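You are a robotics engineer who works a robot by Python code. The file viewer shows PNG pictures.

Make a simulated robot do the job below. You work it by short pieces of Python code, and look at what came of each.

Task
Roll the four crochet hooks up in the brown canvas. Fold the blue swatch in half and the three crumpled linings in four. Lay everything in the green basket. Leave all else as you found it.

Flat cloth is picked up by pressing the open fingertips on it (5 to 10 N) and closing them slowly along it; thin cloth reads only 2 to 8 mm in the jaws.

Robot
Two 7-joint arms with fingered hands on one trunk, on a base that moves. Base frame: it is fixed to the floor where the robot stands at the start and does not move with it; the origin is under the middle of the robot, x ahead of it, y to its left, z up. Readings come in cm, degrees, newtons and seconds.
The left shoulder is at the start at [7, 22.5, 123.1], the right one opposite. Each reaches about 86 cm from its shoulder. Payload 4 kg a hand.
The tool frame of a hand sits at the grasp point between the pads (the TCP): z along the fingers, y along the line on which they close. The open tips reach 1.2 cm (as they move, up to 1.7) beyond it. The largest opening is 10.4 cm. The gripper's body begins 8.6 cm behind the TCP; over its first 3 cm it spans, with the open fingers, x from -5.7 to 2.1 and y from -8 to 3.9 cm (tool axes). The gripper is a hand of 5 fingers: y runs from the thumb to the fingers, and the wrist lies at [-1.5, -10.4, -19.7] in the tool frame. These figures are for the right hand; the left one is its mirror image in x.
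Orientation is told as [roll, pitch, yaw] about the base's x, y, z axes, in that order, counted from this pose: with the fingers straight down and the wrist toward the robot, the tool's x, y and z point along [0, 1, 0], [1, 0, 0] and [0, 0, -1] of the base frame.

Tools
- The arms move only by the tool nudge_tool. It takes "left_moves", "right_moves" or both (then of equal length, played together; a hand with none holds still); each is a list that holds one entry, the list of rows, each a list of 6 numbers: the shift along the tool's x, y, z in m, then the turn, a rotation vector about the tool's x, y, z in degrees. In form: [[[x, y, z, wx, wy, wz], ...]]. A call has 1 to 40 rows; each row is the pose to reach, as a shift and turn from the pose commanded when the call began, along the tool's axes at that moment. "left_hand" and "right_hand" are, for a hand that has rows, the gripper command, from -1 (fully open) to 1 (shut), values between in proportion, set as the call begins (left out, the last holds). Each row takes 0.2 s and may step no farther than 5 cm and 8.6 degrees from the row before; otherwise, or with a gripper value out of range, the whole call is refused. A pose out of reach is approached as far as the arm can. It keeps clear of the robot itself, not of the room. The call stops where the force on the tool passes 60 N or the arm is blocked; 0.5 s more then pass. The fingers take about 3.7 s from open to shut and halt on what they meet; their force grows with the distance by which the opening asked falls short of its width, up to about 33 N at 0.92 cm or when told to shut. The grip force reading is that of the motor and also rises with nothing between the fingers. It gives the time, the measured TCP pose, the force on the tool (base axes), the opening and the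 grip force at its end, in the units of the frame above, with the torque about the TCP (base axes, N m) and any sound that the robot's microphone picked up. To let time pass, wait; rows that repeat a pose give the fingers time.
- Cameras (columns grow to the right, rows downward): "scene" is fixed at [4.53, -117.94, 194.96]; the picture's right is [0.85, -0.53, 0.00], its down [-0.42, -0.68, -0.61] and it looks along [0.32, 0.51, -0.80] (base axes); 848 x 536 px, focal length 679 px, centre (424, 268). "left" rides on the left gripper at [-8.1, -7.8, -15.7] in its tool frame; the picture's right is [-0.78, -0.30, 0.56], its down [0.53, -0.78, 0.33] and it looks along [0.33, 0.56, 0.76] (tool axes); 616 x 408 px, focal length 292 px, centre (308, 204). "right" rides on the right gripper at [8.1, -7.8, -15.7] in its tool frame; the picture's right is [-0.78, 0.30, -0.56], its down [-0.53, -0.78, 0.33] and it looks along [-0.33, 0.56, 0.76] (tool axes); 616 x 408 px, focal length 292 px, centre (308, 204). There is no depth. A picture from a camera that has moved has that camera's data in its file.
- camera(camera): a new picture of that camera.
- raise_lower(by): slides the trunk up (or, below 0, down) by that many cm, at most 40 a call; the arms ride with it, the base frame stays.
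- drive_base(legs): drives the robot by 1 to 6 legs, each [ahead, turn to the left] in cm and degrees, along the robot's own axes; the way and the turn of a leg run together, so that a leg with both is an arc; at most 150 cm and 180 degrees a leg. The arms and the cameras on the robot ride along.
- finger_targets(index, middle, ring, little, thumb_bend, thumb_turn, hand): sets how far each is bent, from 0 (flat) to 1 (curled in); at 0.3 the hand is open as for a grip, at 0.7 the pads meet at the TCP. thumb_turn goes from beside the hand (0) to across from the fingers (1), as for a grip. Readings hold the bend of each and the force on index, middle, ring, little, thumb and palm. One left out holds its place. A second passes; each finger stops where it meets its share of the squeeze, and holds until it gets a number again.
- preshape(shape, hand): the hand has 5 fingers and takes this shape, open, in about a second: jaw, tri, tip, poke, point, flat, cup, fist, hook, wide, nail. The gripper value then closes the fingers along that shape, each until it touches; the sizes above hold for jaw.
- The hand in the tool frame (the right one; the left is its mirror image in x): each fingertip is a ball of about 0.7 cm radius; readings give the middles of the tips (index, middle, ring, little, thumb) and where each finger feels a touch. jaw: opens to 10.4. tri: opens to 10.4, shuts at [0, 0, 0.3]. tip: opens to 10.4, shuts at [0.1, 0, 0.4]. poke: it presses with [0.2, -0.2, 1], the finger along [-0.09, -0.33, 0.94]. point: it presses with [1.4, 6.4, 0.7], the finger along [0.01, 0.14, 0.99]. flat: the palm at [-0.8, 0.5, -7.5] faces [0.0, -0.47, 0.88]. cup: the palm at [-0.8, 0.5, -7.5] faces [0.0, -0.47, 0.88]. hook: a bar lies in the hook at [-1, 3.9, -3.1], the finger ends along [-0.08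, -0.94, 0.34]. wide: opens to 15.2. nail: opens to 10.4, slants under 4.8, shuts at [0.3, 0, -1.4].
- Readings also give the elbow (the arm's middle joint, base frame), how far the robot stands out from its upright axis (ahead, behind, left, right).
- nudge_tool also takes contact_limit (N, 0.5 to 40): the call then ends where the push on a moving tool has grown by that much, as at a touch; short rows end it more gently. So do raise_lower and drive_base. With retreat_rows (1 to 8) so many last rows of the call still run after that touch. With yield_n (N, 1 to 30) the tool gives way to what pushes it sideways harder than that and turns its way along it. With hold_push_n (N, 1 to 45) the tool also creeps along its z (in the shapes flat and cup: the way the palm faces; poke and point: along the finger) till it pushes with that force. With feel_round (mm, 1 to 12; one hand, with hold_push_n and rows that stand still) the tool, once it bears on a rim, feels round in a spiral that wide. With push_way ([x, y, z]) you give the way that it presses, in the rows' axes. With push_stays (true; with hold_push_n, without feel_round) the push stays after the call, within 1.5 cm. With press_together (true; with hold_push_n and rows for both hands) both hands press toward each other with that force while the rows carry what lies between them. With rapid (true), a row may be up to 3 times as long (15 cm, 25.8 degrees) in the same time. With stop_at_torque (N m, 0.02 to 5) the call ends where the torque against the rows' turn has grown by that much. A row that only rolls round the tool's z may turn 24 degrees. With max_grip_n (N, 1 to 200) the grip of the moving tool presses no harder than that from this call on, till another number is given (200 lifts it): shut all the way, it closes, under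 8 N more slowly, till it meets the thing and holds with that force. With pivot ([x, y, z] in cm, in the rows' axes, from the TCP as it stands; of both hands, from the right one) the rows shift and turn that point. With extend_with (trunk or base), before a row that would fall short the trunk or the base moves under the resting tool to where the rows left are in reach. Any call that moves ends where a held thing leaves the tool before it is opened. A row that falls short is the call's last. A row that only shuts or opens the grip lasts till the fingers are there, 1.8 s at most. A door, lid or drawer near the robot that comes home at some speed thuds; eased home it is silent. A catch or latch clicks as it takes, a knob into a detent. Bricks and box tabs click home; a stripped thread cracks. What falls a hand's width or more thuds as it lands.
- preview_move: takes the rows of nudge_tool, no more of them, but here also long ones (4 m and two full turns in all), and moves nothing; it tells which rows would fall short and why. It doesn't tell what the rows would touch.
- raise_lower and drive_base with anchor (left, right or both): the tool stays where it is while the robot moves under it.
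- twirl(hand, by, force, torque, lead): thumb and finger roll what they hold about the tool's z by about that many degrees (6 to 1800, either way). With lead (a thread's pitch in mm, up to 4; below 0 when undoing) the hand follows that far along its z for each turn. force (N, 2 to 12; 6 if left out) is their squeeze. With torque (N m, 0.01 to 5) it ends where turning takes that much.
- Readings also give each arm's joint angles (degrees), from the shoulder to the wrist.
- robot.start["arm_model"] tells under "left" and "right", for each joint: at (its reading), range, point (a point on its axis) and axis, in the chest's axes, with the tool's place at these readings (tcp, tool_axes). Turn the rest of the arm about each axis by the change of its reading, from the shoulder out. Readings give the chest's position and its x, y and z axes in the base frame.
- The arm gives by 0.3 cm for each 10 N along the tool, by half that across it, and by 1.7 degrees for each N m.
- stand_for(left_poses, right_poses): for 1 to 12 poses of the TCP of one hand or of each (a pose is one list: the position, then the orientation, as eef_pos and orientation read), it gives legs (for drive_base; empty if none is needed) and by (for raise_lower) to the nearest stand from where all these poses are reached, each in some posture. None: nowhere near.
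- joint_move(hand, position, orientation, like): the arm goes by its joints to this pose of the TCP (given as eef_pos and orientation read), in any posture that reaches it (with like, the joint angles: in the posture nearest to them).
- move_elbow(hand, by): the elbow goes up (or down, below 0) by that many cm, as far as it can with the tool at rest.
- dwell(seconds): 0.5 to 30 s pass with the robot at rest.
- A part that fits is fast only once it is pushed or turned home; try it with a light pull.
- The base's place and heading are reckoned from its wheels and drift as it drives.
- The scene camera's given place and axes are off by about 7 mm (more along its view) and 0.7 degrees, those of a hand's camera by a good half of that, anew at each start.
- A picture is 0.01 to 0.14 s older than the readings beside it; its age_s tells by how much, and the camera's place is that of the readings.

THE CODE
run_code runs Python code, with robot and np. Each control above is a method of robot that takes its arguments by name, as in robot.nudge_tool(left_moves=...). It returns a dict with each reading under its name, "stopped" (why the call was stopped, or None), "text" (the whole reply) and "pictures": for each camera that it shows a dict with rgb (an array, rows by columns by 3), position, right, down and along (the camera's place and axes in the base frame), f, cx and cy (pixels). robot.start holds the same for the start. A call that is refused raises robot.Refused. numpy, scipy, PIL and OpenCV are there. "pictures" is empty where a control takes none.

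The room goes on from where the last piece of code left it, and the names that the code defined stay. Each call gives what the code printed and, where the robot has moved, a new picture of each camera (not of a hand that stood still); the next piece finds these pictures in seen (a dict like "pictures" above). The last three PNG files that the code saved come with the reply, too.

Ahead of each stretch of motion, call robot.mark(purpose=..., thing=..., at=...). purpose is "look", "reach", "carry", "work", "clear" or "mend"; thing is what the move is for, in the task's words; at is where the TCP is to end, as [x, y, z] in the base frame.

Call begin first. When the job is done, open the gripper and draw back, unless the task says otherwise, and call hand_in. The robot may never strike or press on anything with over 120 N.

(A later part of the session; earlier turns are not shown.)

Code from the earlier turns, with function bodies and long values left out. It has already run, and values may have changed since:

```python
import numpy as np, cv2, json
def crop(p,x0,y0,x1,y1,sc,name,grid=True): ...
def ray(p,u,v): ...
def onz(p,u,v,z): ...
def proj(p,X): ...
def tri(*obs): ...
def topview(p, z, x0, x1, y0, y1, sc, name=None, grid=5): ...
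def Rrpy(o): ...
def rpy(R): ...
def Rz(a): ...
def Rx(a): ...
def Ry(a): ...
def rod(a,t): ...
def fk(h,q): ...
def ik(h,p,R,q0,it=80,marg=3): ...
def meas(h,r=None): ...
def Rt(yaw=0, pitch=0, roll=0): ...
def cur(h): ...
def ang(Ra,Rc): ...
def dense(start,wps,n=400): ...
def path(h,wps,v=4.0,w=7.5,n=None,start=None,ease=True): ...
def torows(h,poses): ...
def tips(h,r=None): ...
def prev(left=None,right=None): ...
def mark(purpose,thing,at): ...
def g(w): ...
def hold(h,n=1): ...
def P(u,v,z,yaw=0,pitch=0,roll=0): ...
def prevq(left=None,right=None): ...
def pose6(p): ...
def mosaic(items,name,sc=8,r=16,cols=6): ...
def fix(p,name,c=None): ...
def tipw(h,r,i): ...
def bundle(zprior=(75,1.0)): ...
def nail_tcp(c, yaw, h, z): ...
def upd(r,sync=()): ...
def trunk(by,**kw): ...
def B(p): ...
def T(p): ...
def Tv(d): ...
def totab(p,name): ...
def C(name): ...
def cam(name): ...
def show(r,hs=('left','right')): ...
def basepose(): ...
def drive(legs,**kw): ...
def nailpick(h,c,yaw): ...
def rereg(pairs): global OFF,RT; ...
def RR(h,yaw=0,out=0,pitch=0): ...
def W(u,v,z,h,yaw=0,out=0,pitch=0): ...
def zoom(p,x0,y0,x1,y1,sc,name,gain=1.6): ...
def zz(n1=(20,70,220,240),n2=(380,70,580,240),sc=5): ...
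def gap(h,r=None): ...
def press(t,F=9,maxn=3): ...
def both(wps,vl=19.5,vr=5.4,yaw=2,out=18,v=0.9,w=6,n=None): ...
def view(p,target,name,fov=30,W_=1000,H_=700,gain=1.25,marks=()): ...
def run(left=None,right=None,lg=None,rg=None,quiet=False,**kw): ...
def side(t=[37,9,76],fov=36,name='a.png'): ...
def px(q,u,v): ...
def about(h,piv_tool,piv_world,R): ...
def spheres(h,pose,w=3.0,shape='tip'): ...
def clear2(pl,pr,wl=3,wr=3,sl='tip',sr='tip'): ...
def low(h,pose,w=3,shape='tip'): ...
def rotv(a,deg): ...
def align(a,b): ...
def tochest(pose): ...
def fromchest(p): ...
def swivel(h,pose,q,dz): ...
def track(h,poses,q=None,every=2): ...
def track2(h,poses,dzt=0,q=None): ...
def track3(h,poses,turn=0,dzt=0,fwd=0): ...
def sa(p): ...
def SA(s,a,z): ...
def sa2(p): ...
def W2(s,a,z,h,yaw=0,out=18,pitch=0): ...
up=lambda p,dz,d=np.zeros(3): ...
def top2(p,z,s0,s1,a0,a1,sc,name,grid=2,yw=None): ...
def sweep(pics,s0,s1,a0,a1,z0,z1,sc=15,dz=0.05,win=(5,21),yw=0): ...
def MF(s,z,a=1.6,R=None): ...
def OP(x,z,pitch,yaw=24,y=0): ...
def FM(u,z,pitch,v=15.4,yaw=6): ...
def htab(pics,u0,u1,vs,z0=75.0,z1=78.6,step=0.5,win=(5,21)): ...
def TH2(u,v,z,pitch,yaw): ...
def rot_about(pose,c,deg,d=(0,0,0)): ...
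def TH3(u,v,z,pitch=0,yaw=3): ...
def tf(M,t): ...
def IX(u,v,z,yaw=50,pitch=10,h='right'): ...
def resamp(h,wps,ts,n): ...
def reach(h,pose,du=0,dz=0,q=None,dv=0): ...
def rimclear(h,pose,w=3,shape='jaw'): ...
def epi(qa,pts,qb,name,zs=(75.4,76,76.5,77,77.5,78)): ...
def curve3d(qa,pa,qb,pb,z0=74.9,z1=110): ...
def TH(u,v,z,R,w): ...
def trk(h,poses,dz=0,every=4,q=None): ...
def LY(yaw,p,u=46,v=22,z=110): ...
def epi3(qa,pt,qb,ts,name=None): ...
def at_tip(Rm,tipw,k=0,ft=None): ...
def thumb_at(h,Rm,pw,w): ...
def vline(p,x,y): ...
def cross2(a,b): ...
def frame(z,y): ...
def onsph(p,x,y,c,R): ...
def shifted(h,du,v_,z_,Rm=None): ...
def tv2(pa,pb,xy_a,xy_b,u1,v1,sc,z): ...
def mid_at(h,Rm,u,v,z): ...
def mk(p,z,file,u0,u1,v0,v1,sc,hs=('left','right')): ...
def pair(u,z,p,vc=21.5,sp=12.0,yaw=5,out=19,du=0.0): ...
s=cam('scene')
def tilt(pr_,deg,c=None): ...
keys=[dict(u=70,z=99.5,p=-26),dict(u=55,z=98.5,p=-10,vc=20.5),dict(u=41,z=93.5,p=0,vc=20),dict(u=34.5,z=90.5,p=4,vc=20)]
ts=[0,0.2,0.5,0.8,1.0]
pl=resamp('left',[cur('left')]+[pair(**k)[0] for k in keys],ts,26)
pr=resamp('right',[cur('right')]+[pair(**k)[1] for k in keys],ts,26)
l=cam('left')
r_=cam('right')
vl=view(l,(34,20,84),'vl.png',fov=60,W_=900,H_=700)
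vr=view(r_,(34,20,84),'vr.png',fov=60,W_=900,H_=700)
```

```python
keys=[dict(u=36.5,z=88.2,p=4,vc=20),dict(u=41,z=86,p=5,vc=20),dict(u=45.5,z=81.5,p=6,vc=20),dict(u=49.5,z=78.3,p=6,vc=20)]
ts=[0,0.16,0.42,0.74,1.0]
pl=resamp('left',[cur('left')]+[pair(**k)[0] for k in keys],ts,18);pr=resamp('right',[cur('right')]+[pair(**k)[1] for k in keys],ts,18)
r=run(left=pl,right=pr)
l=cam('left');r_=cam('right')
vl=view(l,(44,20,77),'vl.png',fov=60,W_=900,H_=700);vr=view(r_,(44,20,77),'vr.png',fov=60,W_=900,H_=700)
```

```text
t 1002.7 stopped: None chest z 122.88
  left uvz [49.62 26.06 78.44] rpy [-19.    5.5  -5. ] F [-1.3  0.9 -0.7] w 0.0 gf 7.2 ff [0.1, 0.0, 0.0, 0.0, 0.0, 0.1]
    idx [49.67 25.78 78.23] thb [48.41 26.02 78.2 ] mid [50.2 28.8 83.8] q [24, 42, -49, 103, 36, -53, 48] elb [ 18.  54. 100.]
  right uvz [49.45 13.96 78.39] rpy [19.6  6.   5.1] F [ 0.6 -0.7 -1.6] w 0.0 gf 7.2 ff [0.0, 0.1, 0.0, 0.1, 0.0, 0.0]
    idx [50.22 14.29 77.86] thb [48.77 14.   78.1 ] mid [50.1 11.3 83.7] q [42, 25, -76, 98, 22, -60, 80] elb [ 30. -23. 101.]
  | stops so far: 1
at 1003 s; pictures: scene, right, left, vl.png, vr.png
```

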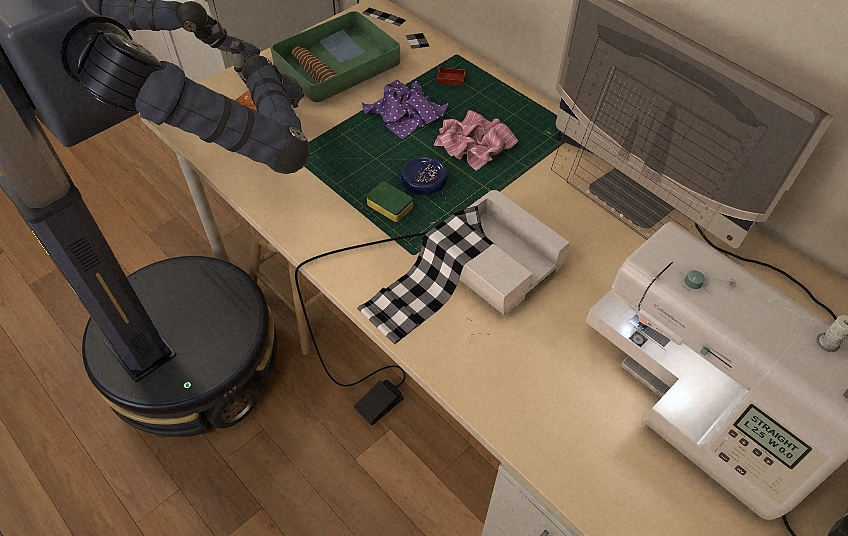

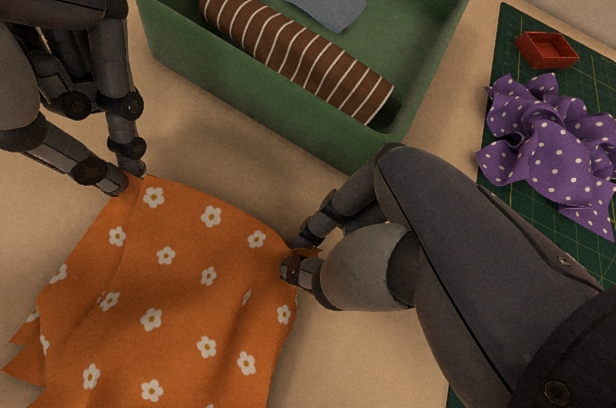

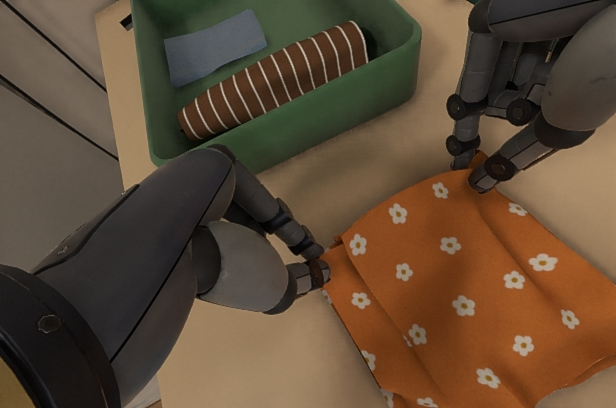

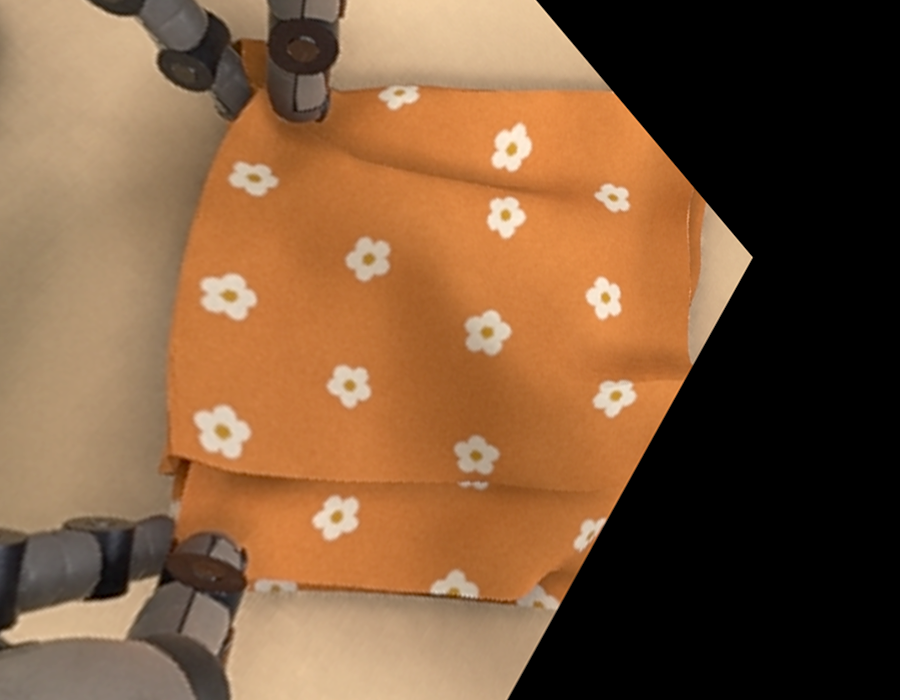

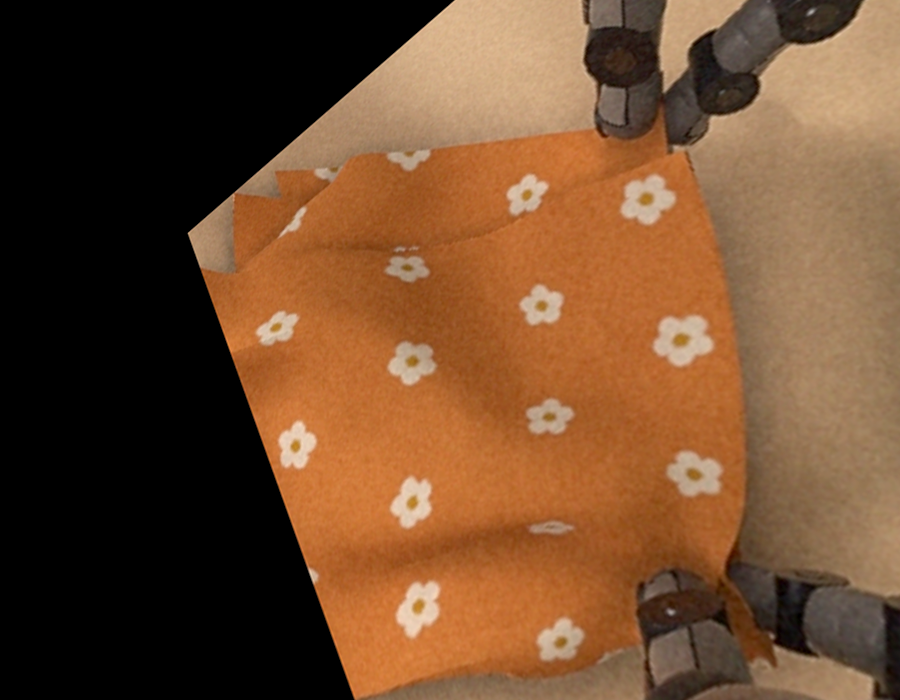

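```python
L,Rr=pair(48.2,78.0,3,vc=20)
mark('mend','orange lining: regrip both layers at the fold',(48.2,23.3,77.6))
r=run(left=path('left',[L],n=4),right=path('right',[Rr],n=4),quiet=True)
r=run(left=hold('left',4),lg=g(2.8))
l=cam('left');r_=cam('right')
vl=view(l,(47.5,23,77),'vl.png',fov=40,W_=900,H_=700);vr=view(r_,(47.5,23,77),'vr.png',fov=35,W_=900,H_=700);_=topview(l,76,32,54,10,32,40,'tl.png',grid=2)
```

```text
t 1005.5 stopped: None chest z 122.88
  left uvz [48.17 25.98 77.95] rpy [-19.2   2.8  -5.1] F [0.4 0.2 0.7] w 3.08 gf 0.0 ff [0.0, 0.0, 0.1, 0.0, 0.0, 0.1]
    idx [50.23 25.66 77.44] thb [45.9  26.12 77.77] mid [48.3 28.3 82.1] q [20, 43, -48, 106, 32, -50, 50] elb [ 16.  55. 100.]
  | stops so far: 1
at 1006 s; pictures: scene, right, left, vl.png, vr.png, tl.png
```

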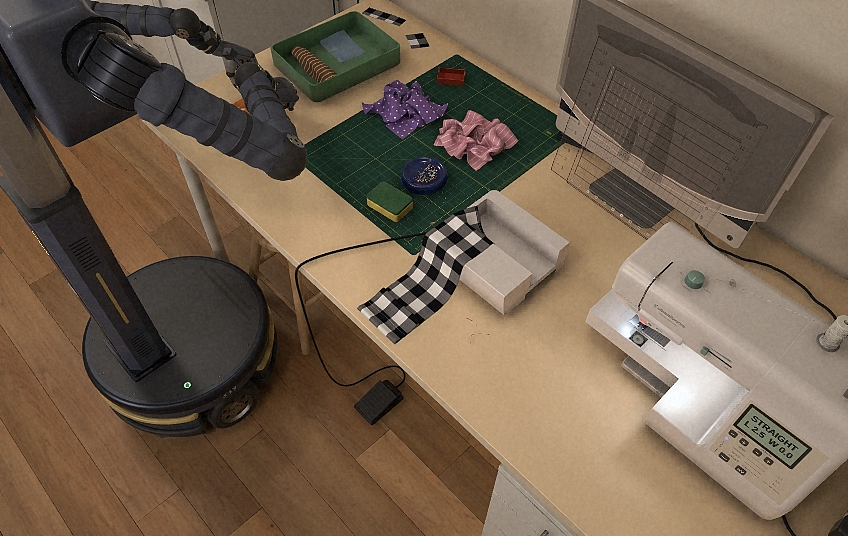

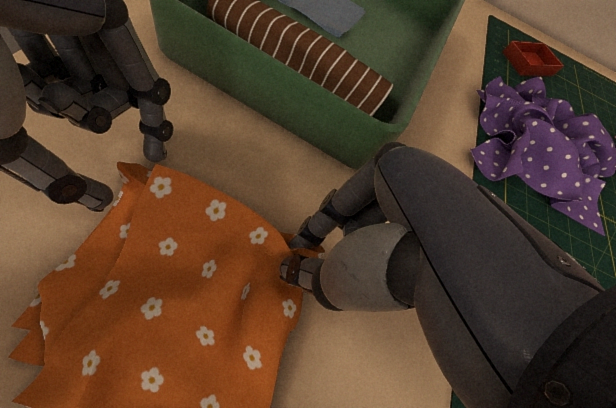

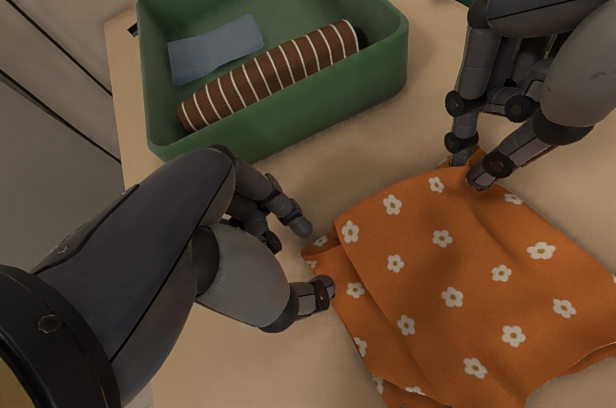

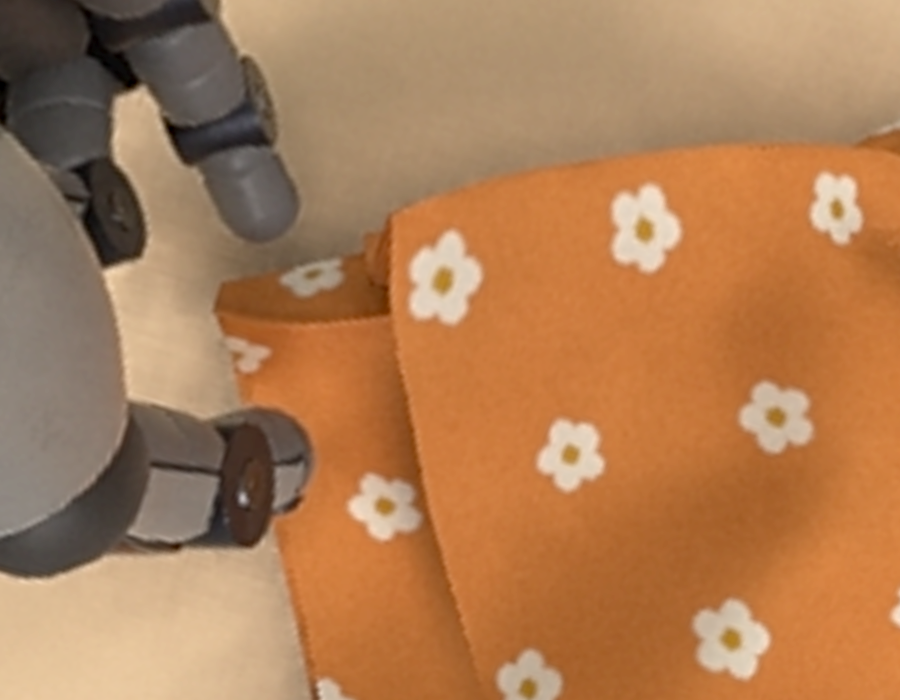

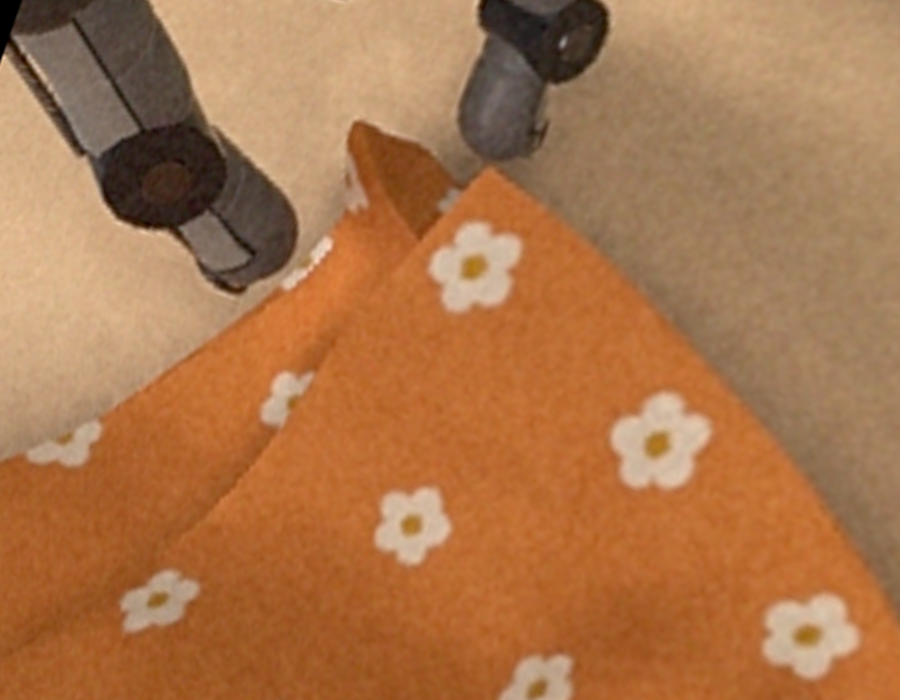

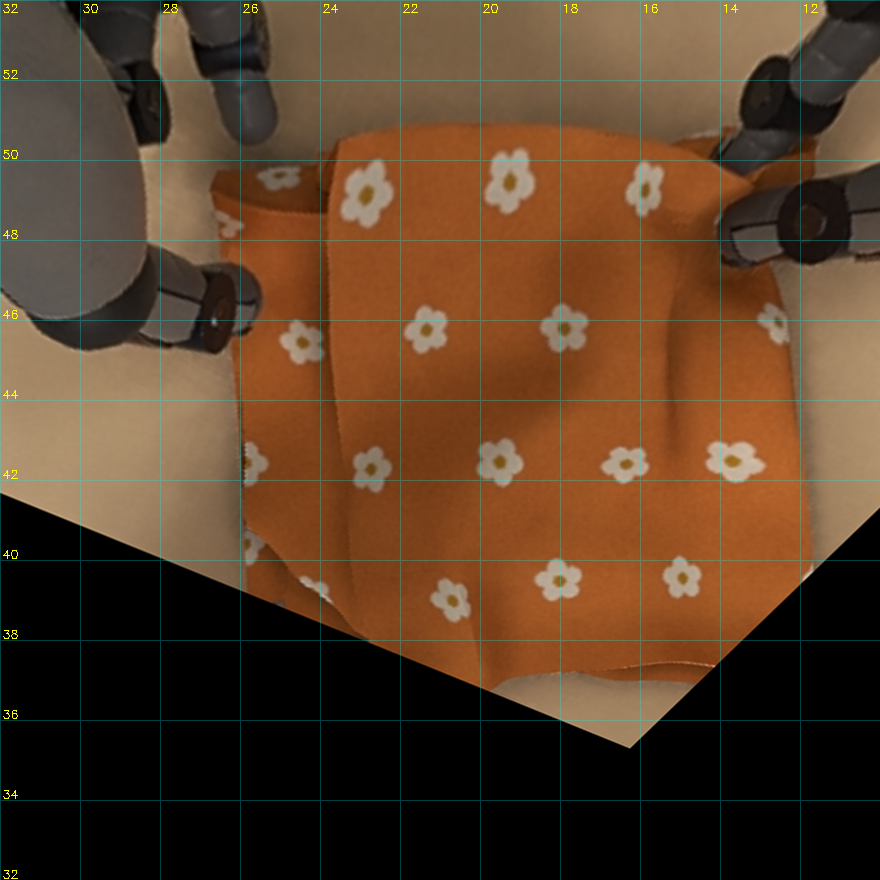

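```python
for n,a,b in [('outer apex',(391,215),(490,167)),('fl1',(443,278),(475,266)),('fl2',(645,229),(657,444)),('fl3',(570,454),(412,524)),('inner tip',(216,310),(355,122)),('inner fl',(384,507),(292,400)),('fl4',(776,416),(621,700)),('fl5',(836,208),(808,635))]:
    print(n,tri((vl,*a),(vr,*b)))
print(tips('left'),tips('right')[[0,4]])
```

```text
outer apex (array([48.62, 23.64, 79.85]), [0.01, 0.01])
fl1 (array([47.94, 23.02, 78.88]), [0.01, 0.01])
fl2 (array([48.48, 19.78, 78.18]), [0.02, 0.02])
fl3 (array([45.65, 21.39, 76.35]), [0.02, 0.02])
inner tip (array([48.32, 26.42, 78.13]), [0.02, 0.02])
inner fl (array([45.55, 24.45, 75.37]), [0.01, 0.01])
fl4 (array([46.18, 17.8 , 75.82]), [0.33, 0.33])
fl5 (array([48.35, 16.76, 78.08]), [0.03, 0.03])
[[50.2265274  25.6589754  77.44181845]
 [48.29628839 28.26091459 82.13130561]
 [48.01066461 30.20436389 82.40991623]
 [47.96380623 31.42857445 82.71473223]
 [45.90070905 26.11568149 77.76757158]] [[48.95671545 14.2418601  77.62396621]
 [47.49291193 13.95412639 77.78486539]]
at 1006 s; pictures: none, as the robot has not moved
```

```python
for o,y in [(19,5),(24,5),(24,12),(28,8)]:
    Pq=W(48.2,22.8,77.35,'left',y,o,3);print(o,y,clear2(Pq,cur('right'),3.4,0),reach('left',Pq)[:2])
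PL=W(48.2,22.8,77.35,'left',8,24,3)
c=cur('left')
pl=path('left',[up(c,0.9,np.array([0,-0.6,0])),up(PL,1.3,np.array([0,0.3,0])),PL],n=9)
r=run(left=pl,lg=g(3.4))
l=cam('left');vl=view(l,(47.5,23,77),'vl0.png',fov=40,W_=900,H_=700)
r=run(left=hold('left',9),lg=1,max_grip_n=14)
print(r['left_fingertips'])
l=cam('left');r_=cam('right')
vl=view(l,(47.5,23,77),'vl.png',fov=40,W_=900,H_=700);vr=view(r_,(47.5,23,77),'vr.png',fov=35,W_=900,H_=700)
```

```text
19 5 (-1.0, [40.0, 21.0, 96.0]) ([20, 38, -49, 105, 27, -52, 52], 0.0)
24 5 (0.6, [41.0, 23.0, 97.0]) ([19, 40, -48, 104, 32, -47, 51], 0.0)
24 12 (1.7, [41.0, 24.0, 97.0]) ([23, 41, -52, 101, 42, -44, 41], 0.0)
28 8 (2.4, [41.0, 24.0, 97.0]) ([20, 41, -49, 102, 42, -41, 45], 0.0)
t 1007.6 stopped: None chest z 122.78
  left uvz [48.23 22.82 77.3 ] rpy [-24.2   2.3  -7.8] F [0.4 2.2 1.3] w 3.48 gf 0.0 ff [0.1, 0.1, 0.0, 0.0, 0.0, 0.0]
    idx [50.6  22.38 76.85] thb [45.76 23.02 77.11] mid [48.5 25.4 81.3] q [21, 41, -50, 103, 35, -45, 48] elb [17. 54. 99.]
  | stops so far: 1
t 1011.6 stopped: None chest z 122.78
  left uvz [48.22 22.83 77.32] rpy [-24.2   2.2  -7.8] F [0.6 2.1 1.6] w 0.0 gf 13.8 ff [0.1, 0.0, 0.0, 0.0, 0.0, 0.1]
    idx [48.81 22.39 76.96] thb [47.43 22.71 76.99] mid [48.6 26.  82.4] q [21, 41, -50, 103, 35, -45, 48] elb [17. 54. 99.]
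  | stops so far: 1
[[-0.19, 0.66, 0.45], [0.83, -0.2, -5.96], [2.5, -0.48, -6.57], [3.76, -0.56, -6.98], [-0.06, -0.75, 0.42]]
at 1012 s; pictures: scene, left, vl0.png, vl.png, vr.png
```

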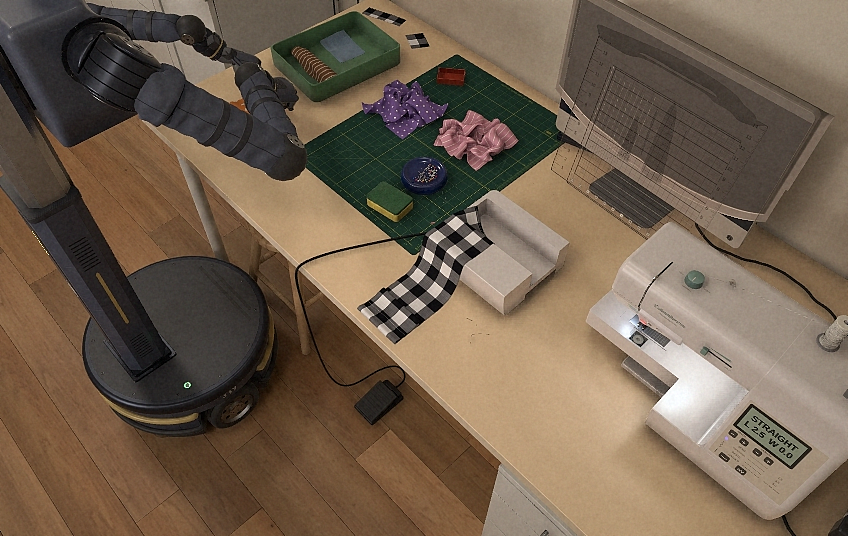

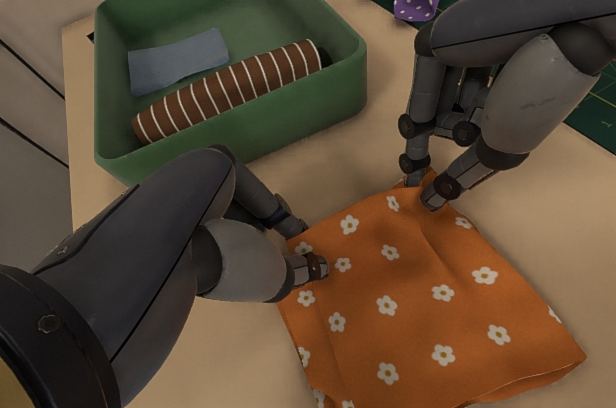

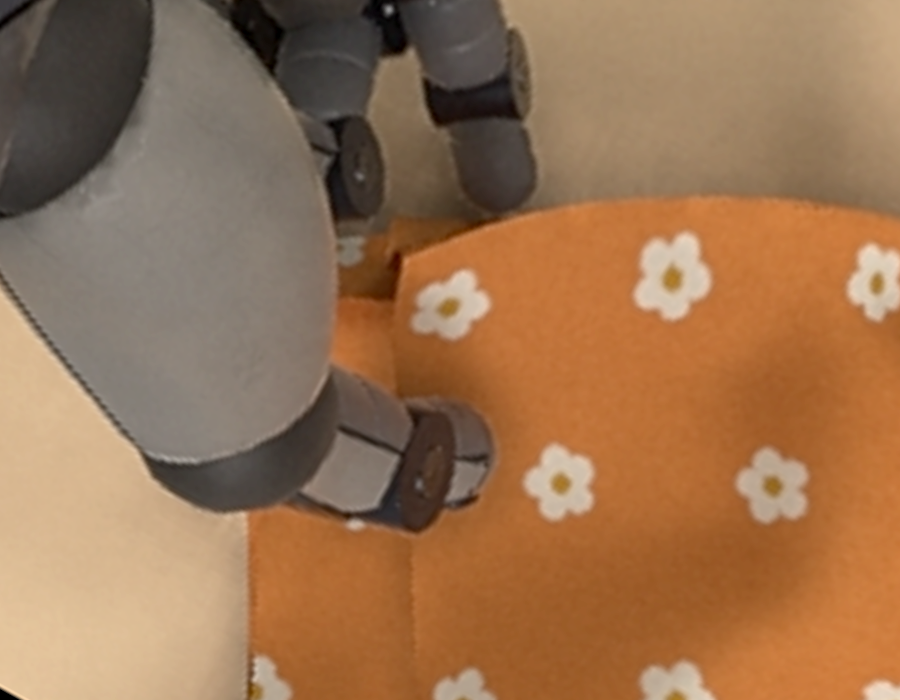

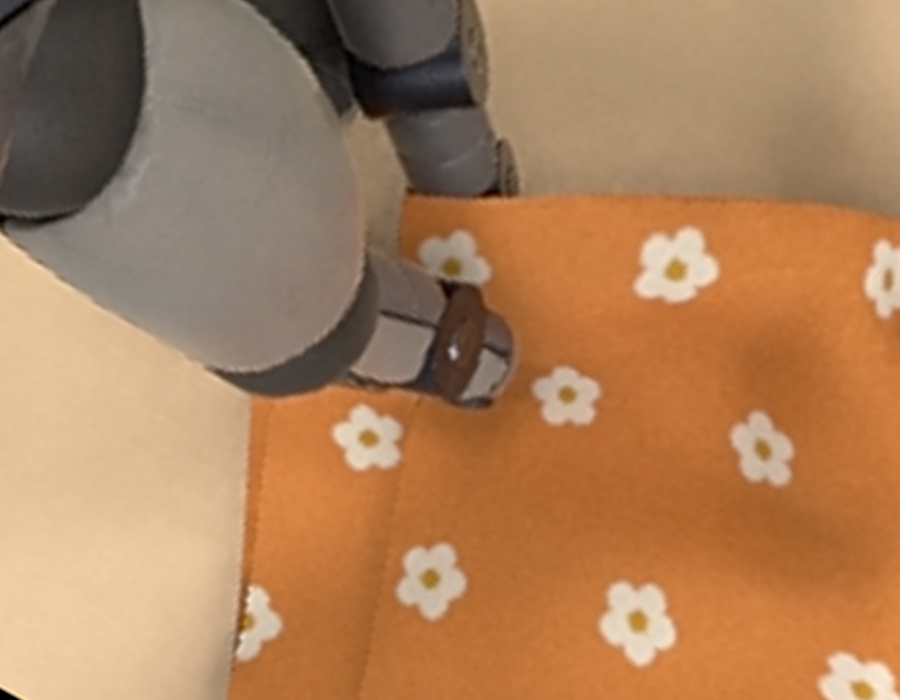

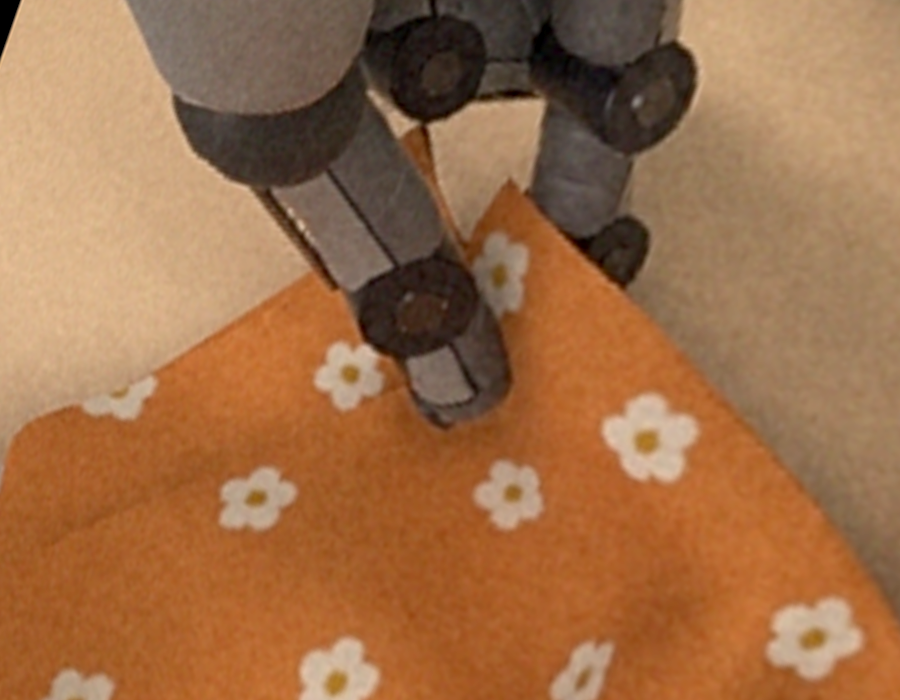

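```python
def pair(u,z,p,vc=21.3,sp=8.9,dz=-0.7,yl=10,ol=24,yr=6,orr=20):
    return W(u,vc+sp/2,z+dz,'left',yl,ol,p),W(u,vc-sp/2,z,'right',yr,orr,p)
def go2(keys,ts,n,**kw):
    P_=[pair(**k) if isinstance(k,dict) else pair(*k) for k in keys]
    pl=resamp('left',[cur('left')]+[p[0] for p in P_],ts,n);pr=resamp('right',[cur('right')]+[p[1] for p in P_],ts,n)
    print('clear',min(clear2(a,b,0,0)[0] for a,b in zip(pl,pr)))
    return run(left=pl,right=pr,**kw)
mark('carry','orange lining',(73,21.3,80.5))
r=go2([dict(u=46,z=84,p=2,vc=18.8),dict(u=46,z=91,p=0,vc=19.8),dict(u=52,z=97,p=-5,vc=20.8),(63,99.5,-15),(74,100.5,-27),(82,100.5,-36)],[0,0.15,0.3,0.46,0.65,0.84,1],36,lg=1,rg=1,max_grip_n=16)
s=cam('scene');l=cam('left');r_=cam('right')
_=view(s,(82,21,88),'sv.png',fov=16)
vl=view(l,(82,21,94),'vl.png',fov=60,W_=900,H_=700);vr=view(r_,(82,21,94),'vr.png',fov=60,W_=900,H_=700)
```

```text
clear 1.2
t 1019.3 stopped: None chest z 122.89
  left uvz [ 81.78  25.74 100.05] rpy [-16.7 -35.6 -12.3] F [0.6 2.2 0.8] w 0.0 gf 16.2 ff [0.0, 0.1, 0.0, 0.0, 0.0, 0.0]
    idx [ 82.43  25.24 100.01] thb [81.15 25.78 99.26] mid [ 79.   28.9 104.4] q [59, 21, -46, 53, 72, -22, -10] elb [ 34.  45. 108.]
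  right uvz [ 81.96  16.87 100.49] rpy [ 15.6 -35.6   7.6] F [ 0.8  1.3 -2.2] w 0.0 gf 7.5 ff [0.0, 0.0, 0.1, 0.1, 0.0, 0.0]
    idx [ 82.88  17.22 100.61] thb [81.68 16.9  99.8 ] mid [ 79.   14.1 104.8] q [66, 4, -65, 49, 8, -26, 66] elb [ 39. -11. 111.]
  | stops so far: 1
at 1020 s; pictures: scene, right, left, sv.png, vl.png, vr.png
```

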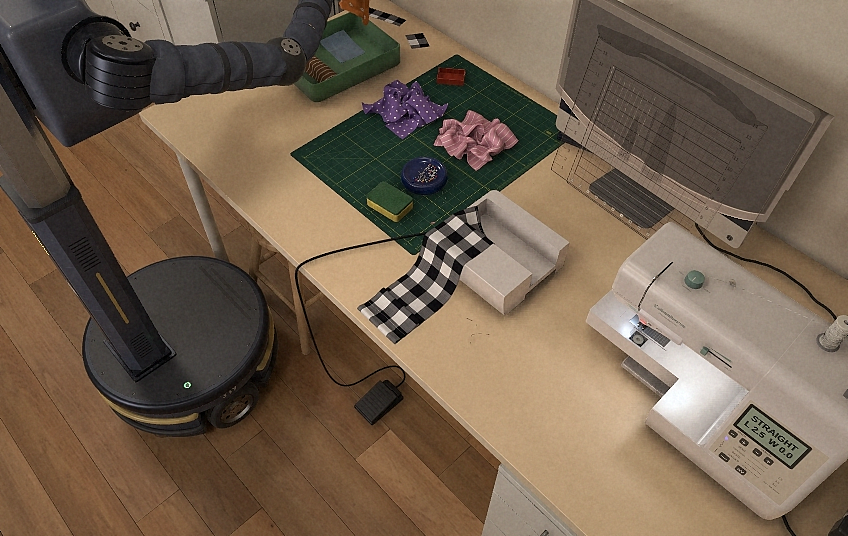

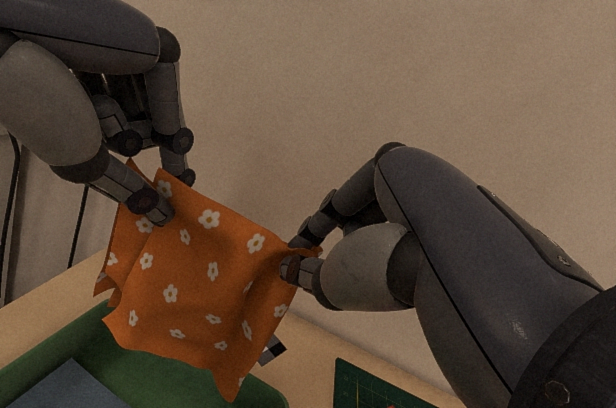

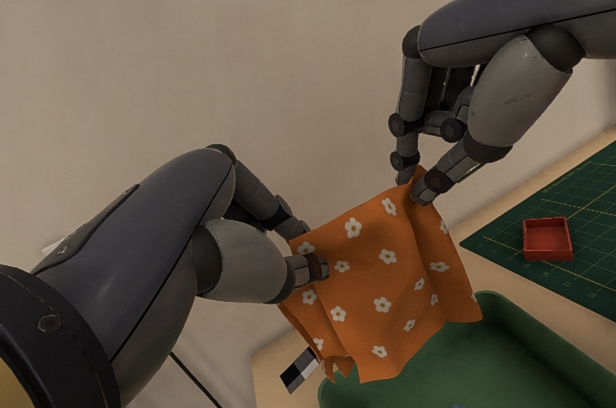

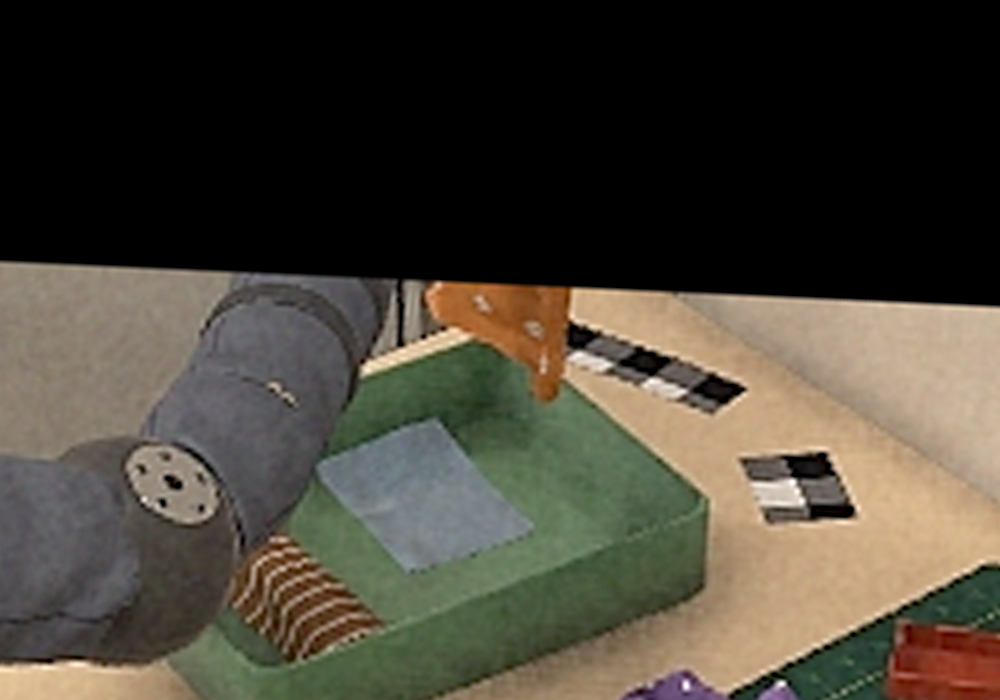

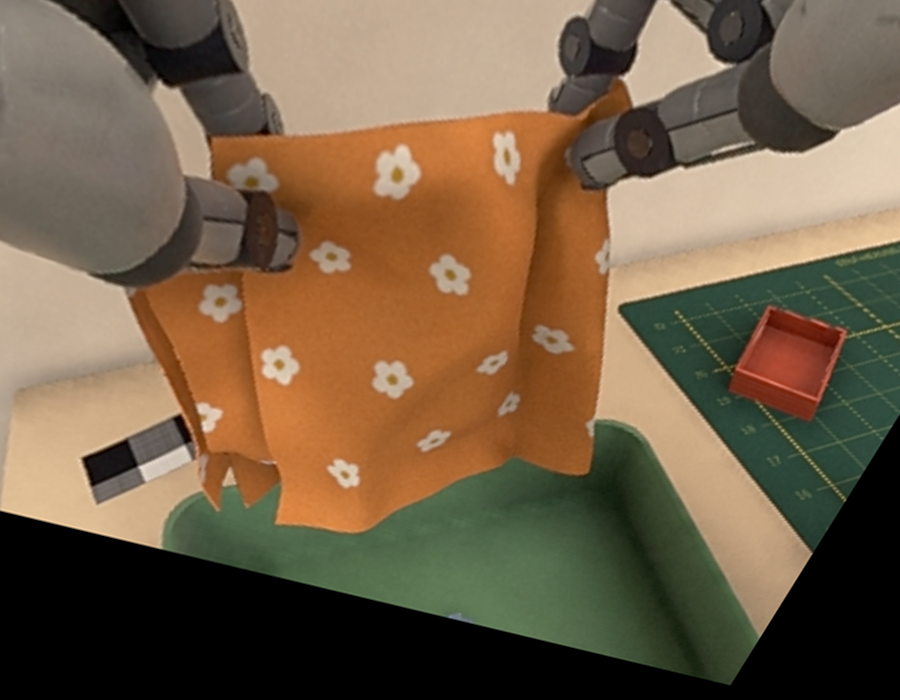

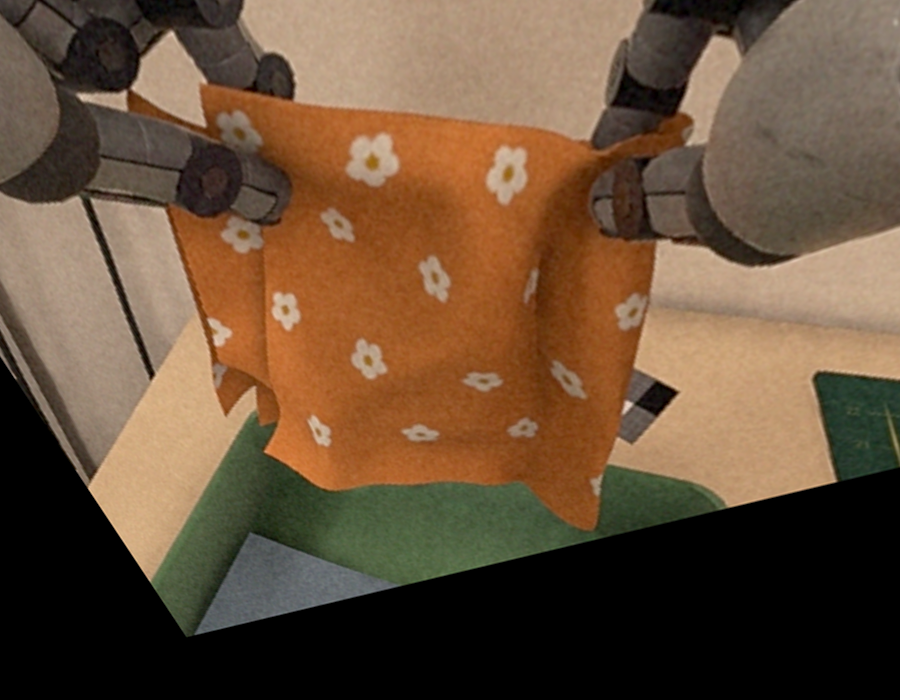

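```python
for n,a,b in [('outer near',(277,522),(265,452)),('closed near',(588,473),(596,529)),('inner far',(219,510),(226,416)),('outer far',(246,505),(260,426)),('bottom',(357,532),(330,490))]:
    print(n,tri((vl,*a),(vr,*b)))
for a in [(72,80.6,-14),(72,80.0,-14),(72,79.6,-14)]:
    L,Rr=pair(*a);print(a,rimclear('left',L,2.5,'tip'),rimclear('right',Rr,2.5,'tip'))
r=trunk(-10)
r=go2([(84.2,89,-42),(84.6,86.8,-43),(81.5,85.6,-40),(77.5,83.6,-32),(74.3,81.5,-23),(72.3,80.4,-16)],[0,0.14,0.28,0.45,0.66,0.85,1],22)
s=cam('scene');l=cam('left');r_=cam('right')
_=view(s,(78,21,79),'sv.png',fov=12)
vl=view(l,(77,21,78),'vl.png',fov=55,W_=1000,H_=700);vr=view(r_,(77,21,78),'vr.png',fov=55,W_=1000,H_=700)
```

```text
outer near (array([80.69, 26.94, 89.48]), [0.06, 0.06])
closed near (array([81.47, 15.88, 87.12]), [0.03, 0.03])
inner far (array([81.51, 28.59, 89.83]), [0.03, 0.03])
outer far (array([82.24, 27.85, 88.76]), [0.05, 0.05])
bottom (array([80.13, 24.6 , 88.78]), [0.06, 0.06])
(72, 80.6, -14) 0.5 0.9
(72, 80.0, -14) 0.2 0.3
(72, 79.6, -14) 0.2 -0.1
clear 2.0
t 1026.3 stopped: None chest z 112.81
  left uvz [72.38 25.76 79.62] rpy [-20.9 -16.1 -10.5] F [-0.6 -0.6  0.5] w 0.0 gf 16.1 ff [0.0, 0.0, 0.0, 0.1, 0.0, 0.0]
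    idx [72.98 25.26 79.36] thb [71.52 25.8  79.09] mid [71.3 28.9 84.6] q [50, 29, -52, 68, 60, -34, 15] elb [30. 49. 95.]
  right uvz [72.25 16.79 80.41] rpy [ 18.1 -15.8   6.1] F [ 0.3  1.  -2. ] w 0.0 gf 7.7 ff [0.0, 0.0, 0.1, 0.0, 0.0, 0.0]
    idx [73.16 17.13 80.21] thb [71.76 16.82 79.85] mid [70.9 14.  85.5] q [63, 12, -76, 65, 25, -40, 70] elb [ 38. -16.  99.]
  | stops so far: 1
at 1026 s; pictures: scene, right, left, sv.png, vl.png, vr.png
```

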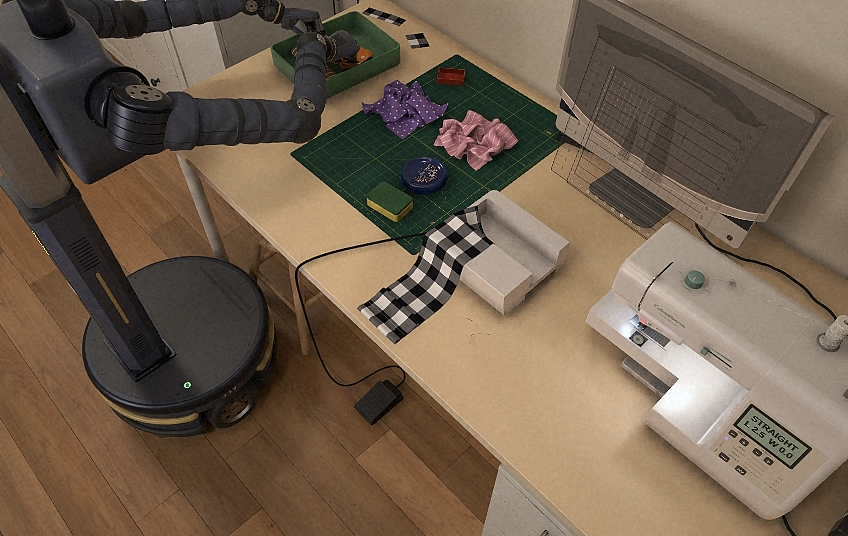

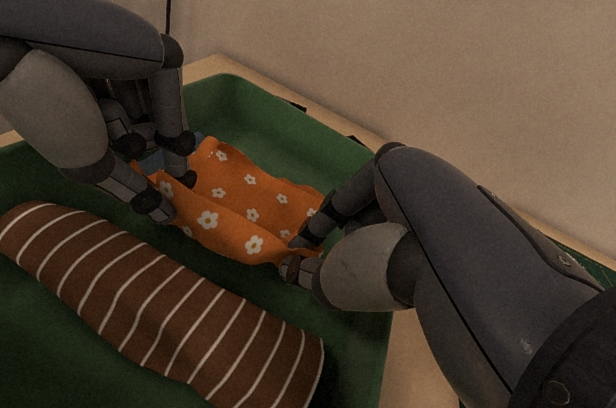

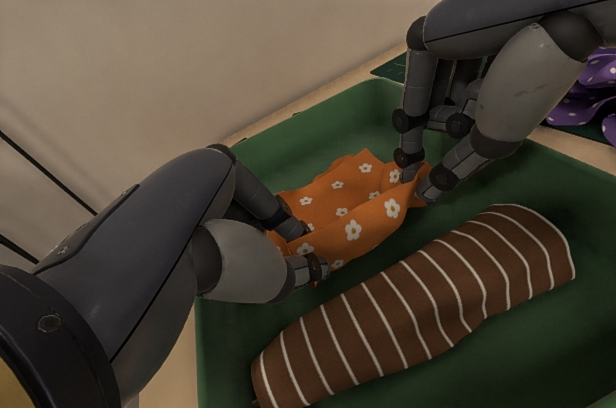

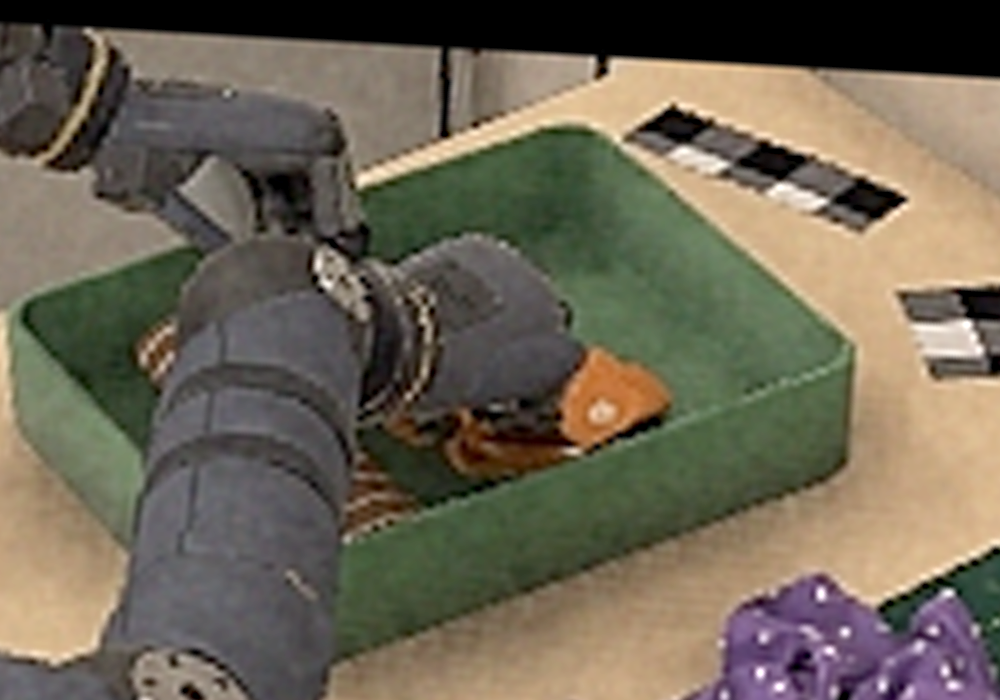

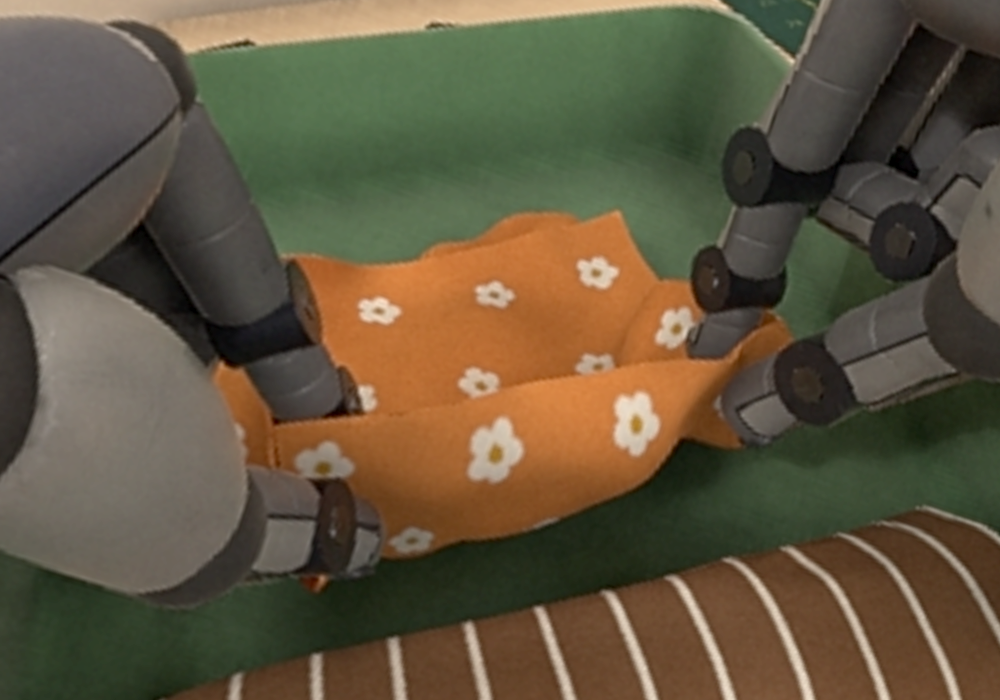

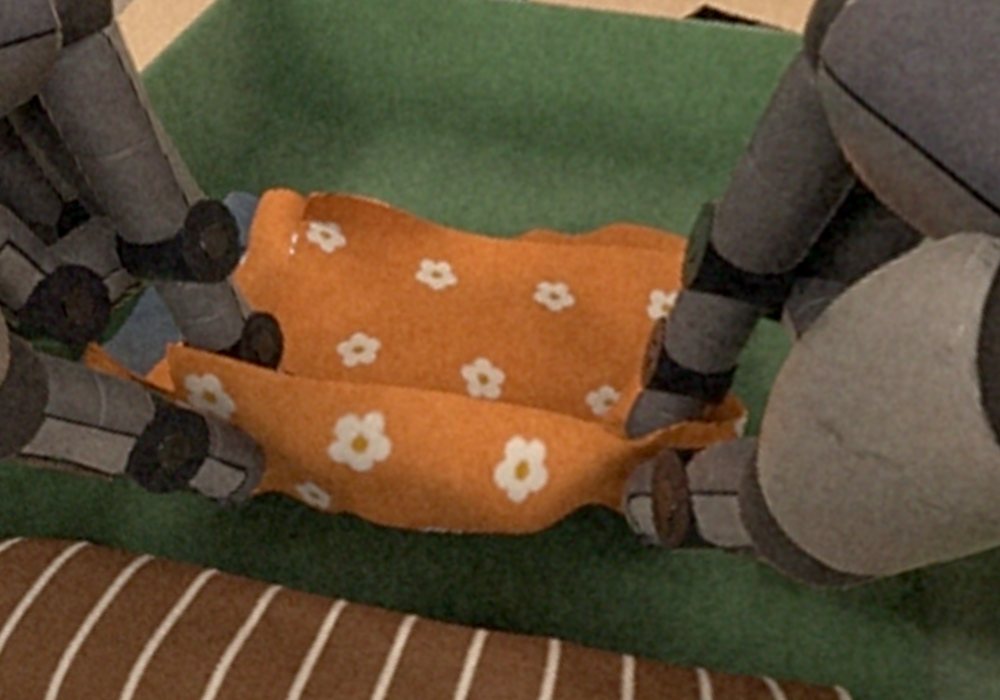

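```python
for n,a,b in [('f1',(378,310),(435,274)),('f2',(494,294),(553,295)),('f3',(596,272),(662,303)),('f4',(479,382),(483,377)),('under',(411,540),(313,494)),('top1',(495,451),(359,441)),('top2',(636,423),(521,468)),('far bump',(540,212),(630,225))]:
    print(n,tri((vl,*a),(vr,*b)))
for z in (76.5,77.5,78.5):print(z,onz(vr,280,190,z).round(1),onz(vr,325,236,z).round(1),onz(vl,618,211,z).round(1),onz(vl,315,588,z).round(1))
```

```text
f1 (array([80.34, 23.49, 77.24]), [0.01, 0.01])
f2 (array([80.37, 20.18, 77.01]), [0.0, 0.0])
f3 (array([80.15, 17.22, 77.36]), [0.04, 0.04])
f4 (array([77.23, 21.49, 76.77]), [0.04, 0.04])
under (array([72.46, 24.32, 77.33]), [0.01, 0.01])
top1 (array([71.66, 22.68, 80.47]), [0.01, 0.01])
top2 (array([72.02, 19.62, 79.95]), [0.01, 0.01])
far bump (array([81.9 , 18.35, 78.47]), [0.03, 0.03])
76.5 [84.3 29.6 76.5] [82.3 27.4 76.5] [84.  14.9 76.5] [72.4 26.5 76.5]
77.5 [82.9 28.9 77.5] [81.1 26.9 77.5] [82.6 15.6 77.5] [71.7 26.4 77.5]
78.5 [81.6 28.3 78.5] [79.9 26.4 78.5] [81.2 16.2 78.5] [71.  26.4 78.5]
at 1026 s; pictures: none, as the robot has not moved
```

```python
L,Rr=pair(71.4,80.7,-24)
print(rimclear('left',L,3,'tip'),rimclear('right',Rr,3,'tip'))
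mark('clear','orange lining',(70,21,89))
r=run(left=path('left',[L],n=3),right=path('right',[Rr],n=3),quiet=True)
L2=W(69,29,89,'left',10,20,-10);R2=W(69,13,89,'right',8,18,-10)
r=run(left=hold('left',4)+path('left',[up(L,3,np.array([-0.8,0.3,0])),L2],n=10),right=hold('right',4)+path('right',[up(Rr,3,np.array([-0.8,-0.3,0])),R2],n=10),lg=g(3.0),rg=g(3.0))
s=cam('scene');l=cam('left');r_=cam('right')
topview(l,77,62,90,9,34,32,'tl.png');topview(r_,77,62,90,9,34,32,'tr.png');_=view(s,(78,21,79),'sv.png',fov=12)
```

```text
0.6 0.9
t 1031.2 stopped: None chest z 112.84
  left uvz [68.92 28.92 89.01] rpy [-18.1 -10.4 -10.2] F [-0.   0.4  0.6] w 2.99 gf 0.2 ff [0.1, 0.0, 0.0, 0.0, 0.0, 0.0]
    idx [71.02 28.41 89.03] thb [66.66 29.13 88.35] mid [68.2 31.5 93. ] q [55, 36, -47, 83, 58, -54, 25] elb [30. 52. 98.]
  right uvz [68.89 12.93 89.05] rpy [16.6 -9.8  8. ] F [ 0.8 -0.9 -2.2] w 3.12 gf 0.1 ff [0.0, 0.0, 0.0, 0.0, 0.0, 0.0]
    idx [71.04 13.47 89.04] thb [66.64 12.69 88.43] mid [68.1 10.6 93.2] q [70, 22, -73, 82, 41, -55, 62] elb [ 39. -21. 103.]
  | stops so far: 1
at 1031 s; pictures: scene, right, left, tl.png, tr.png, sv.png
```

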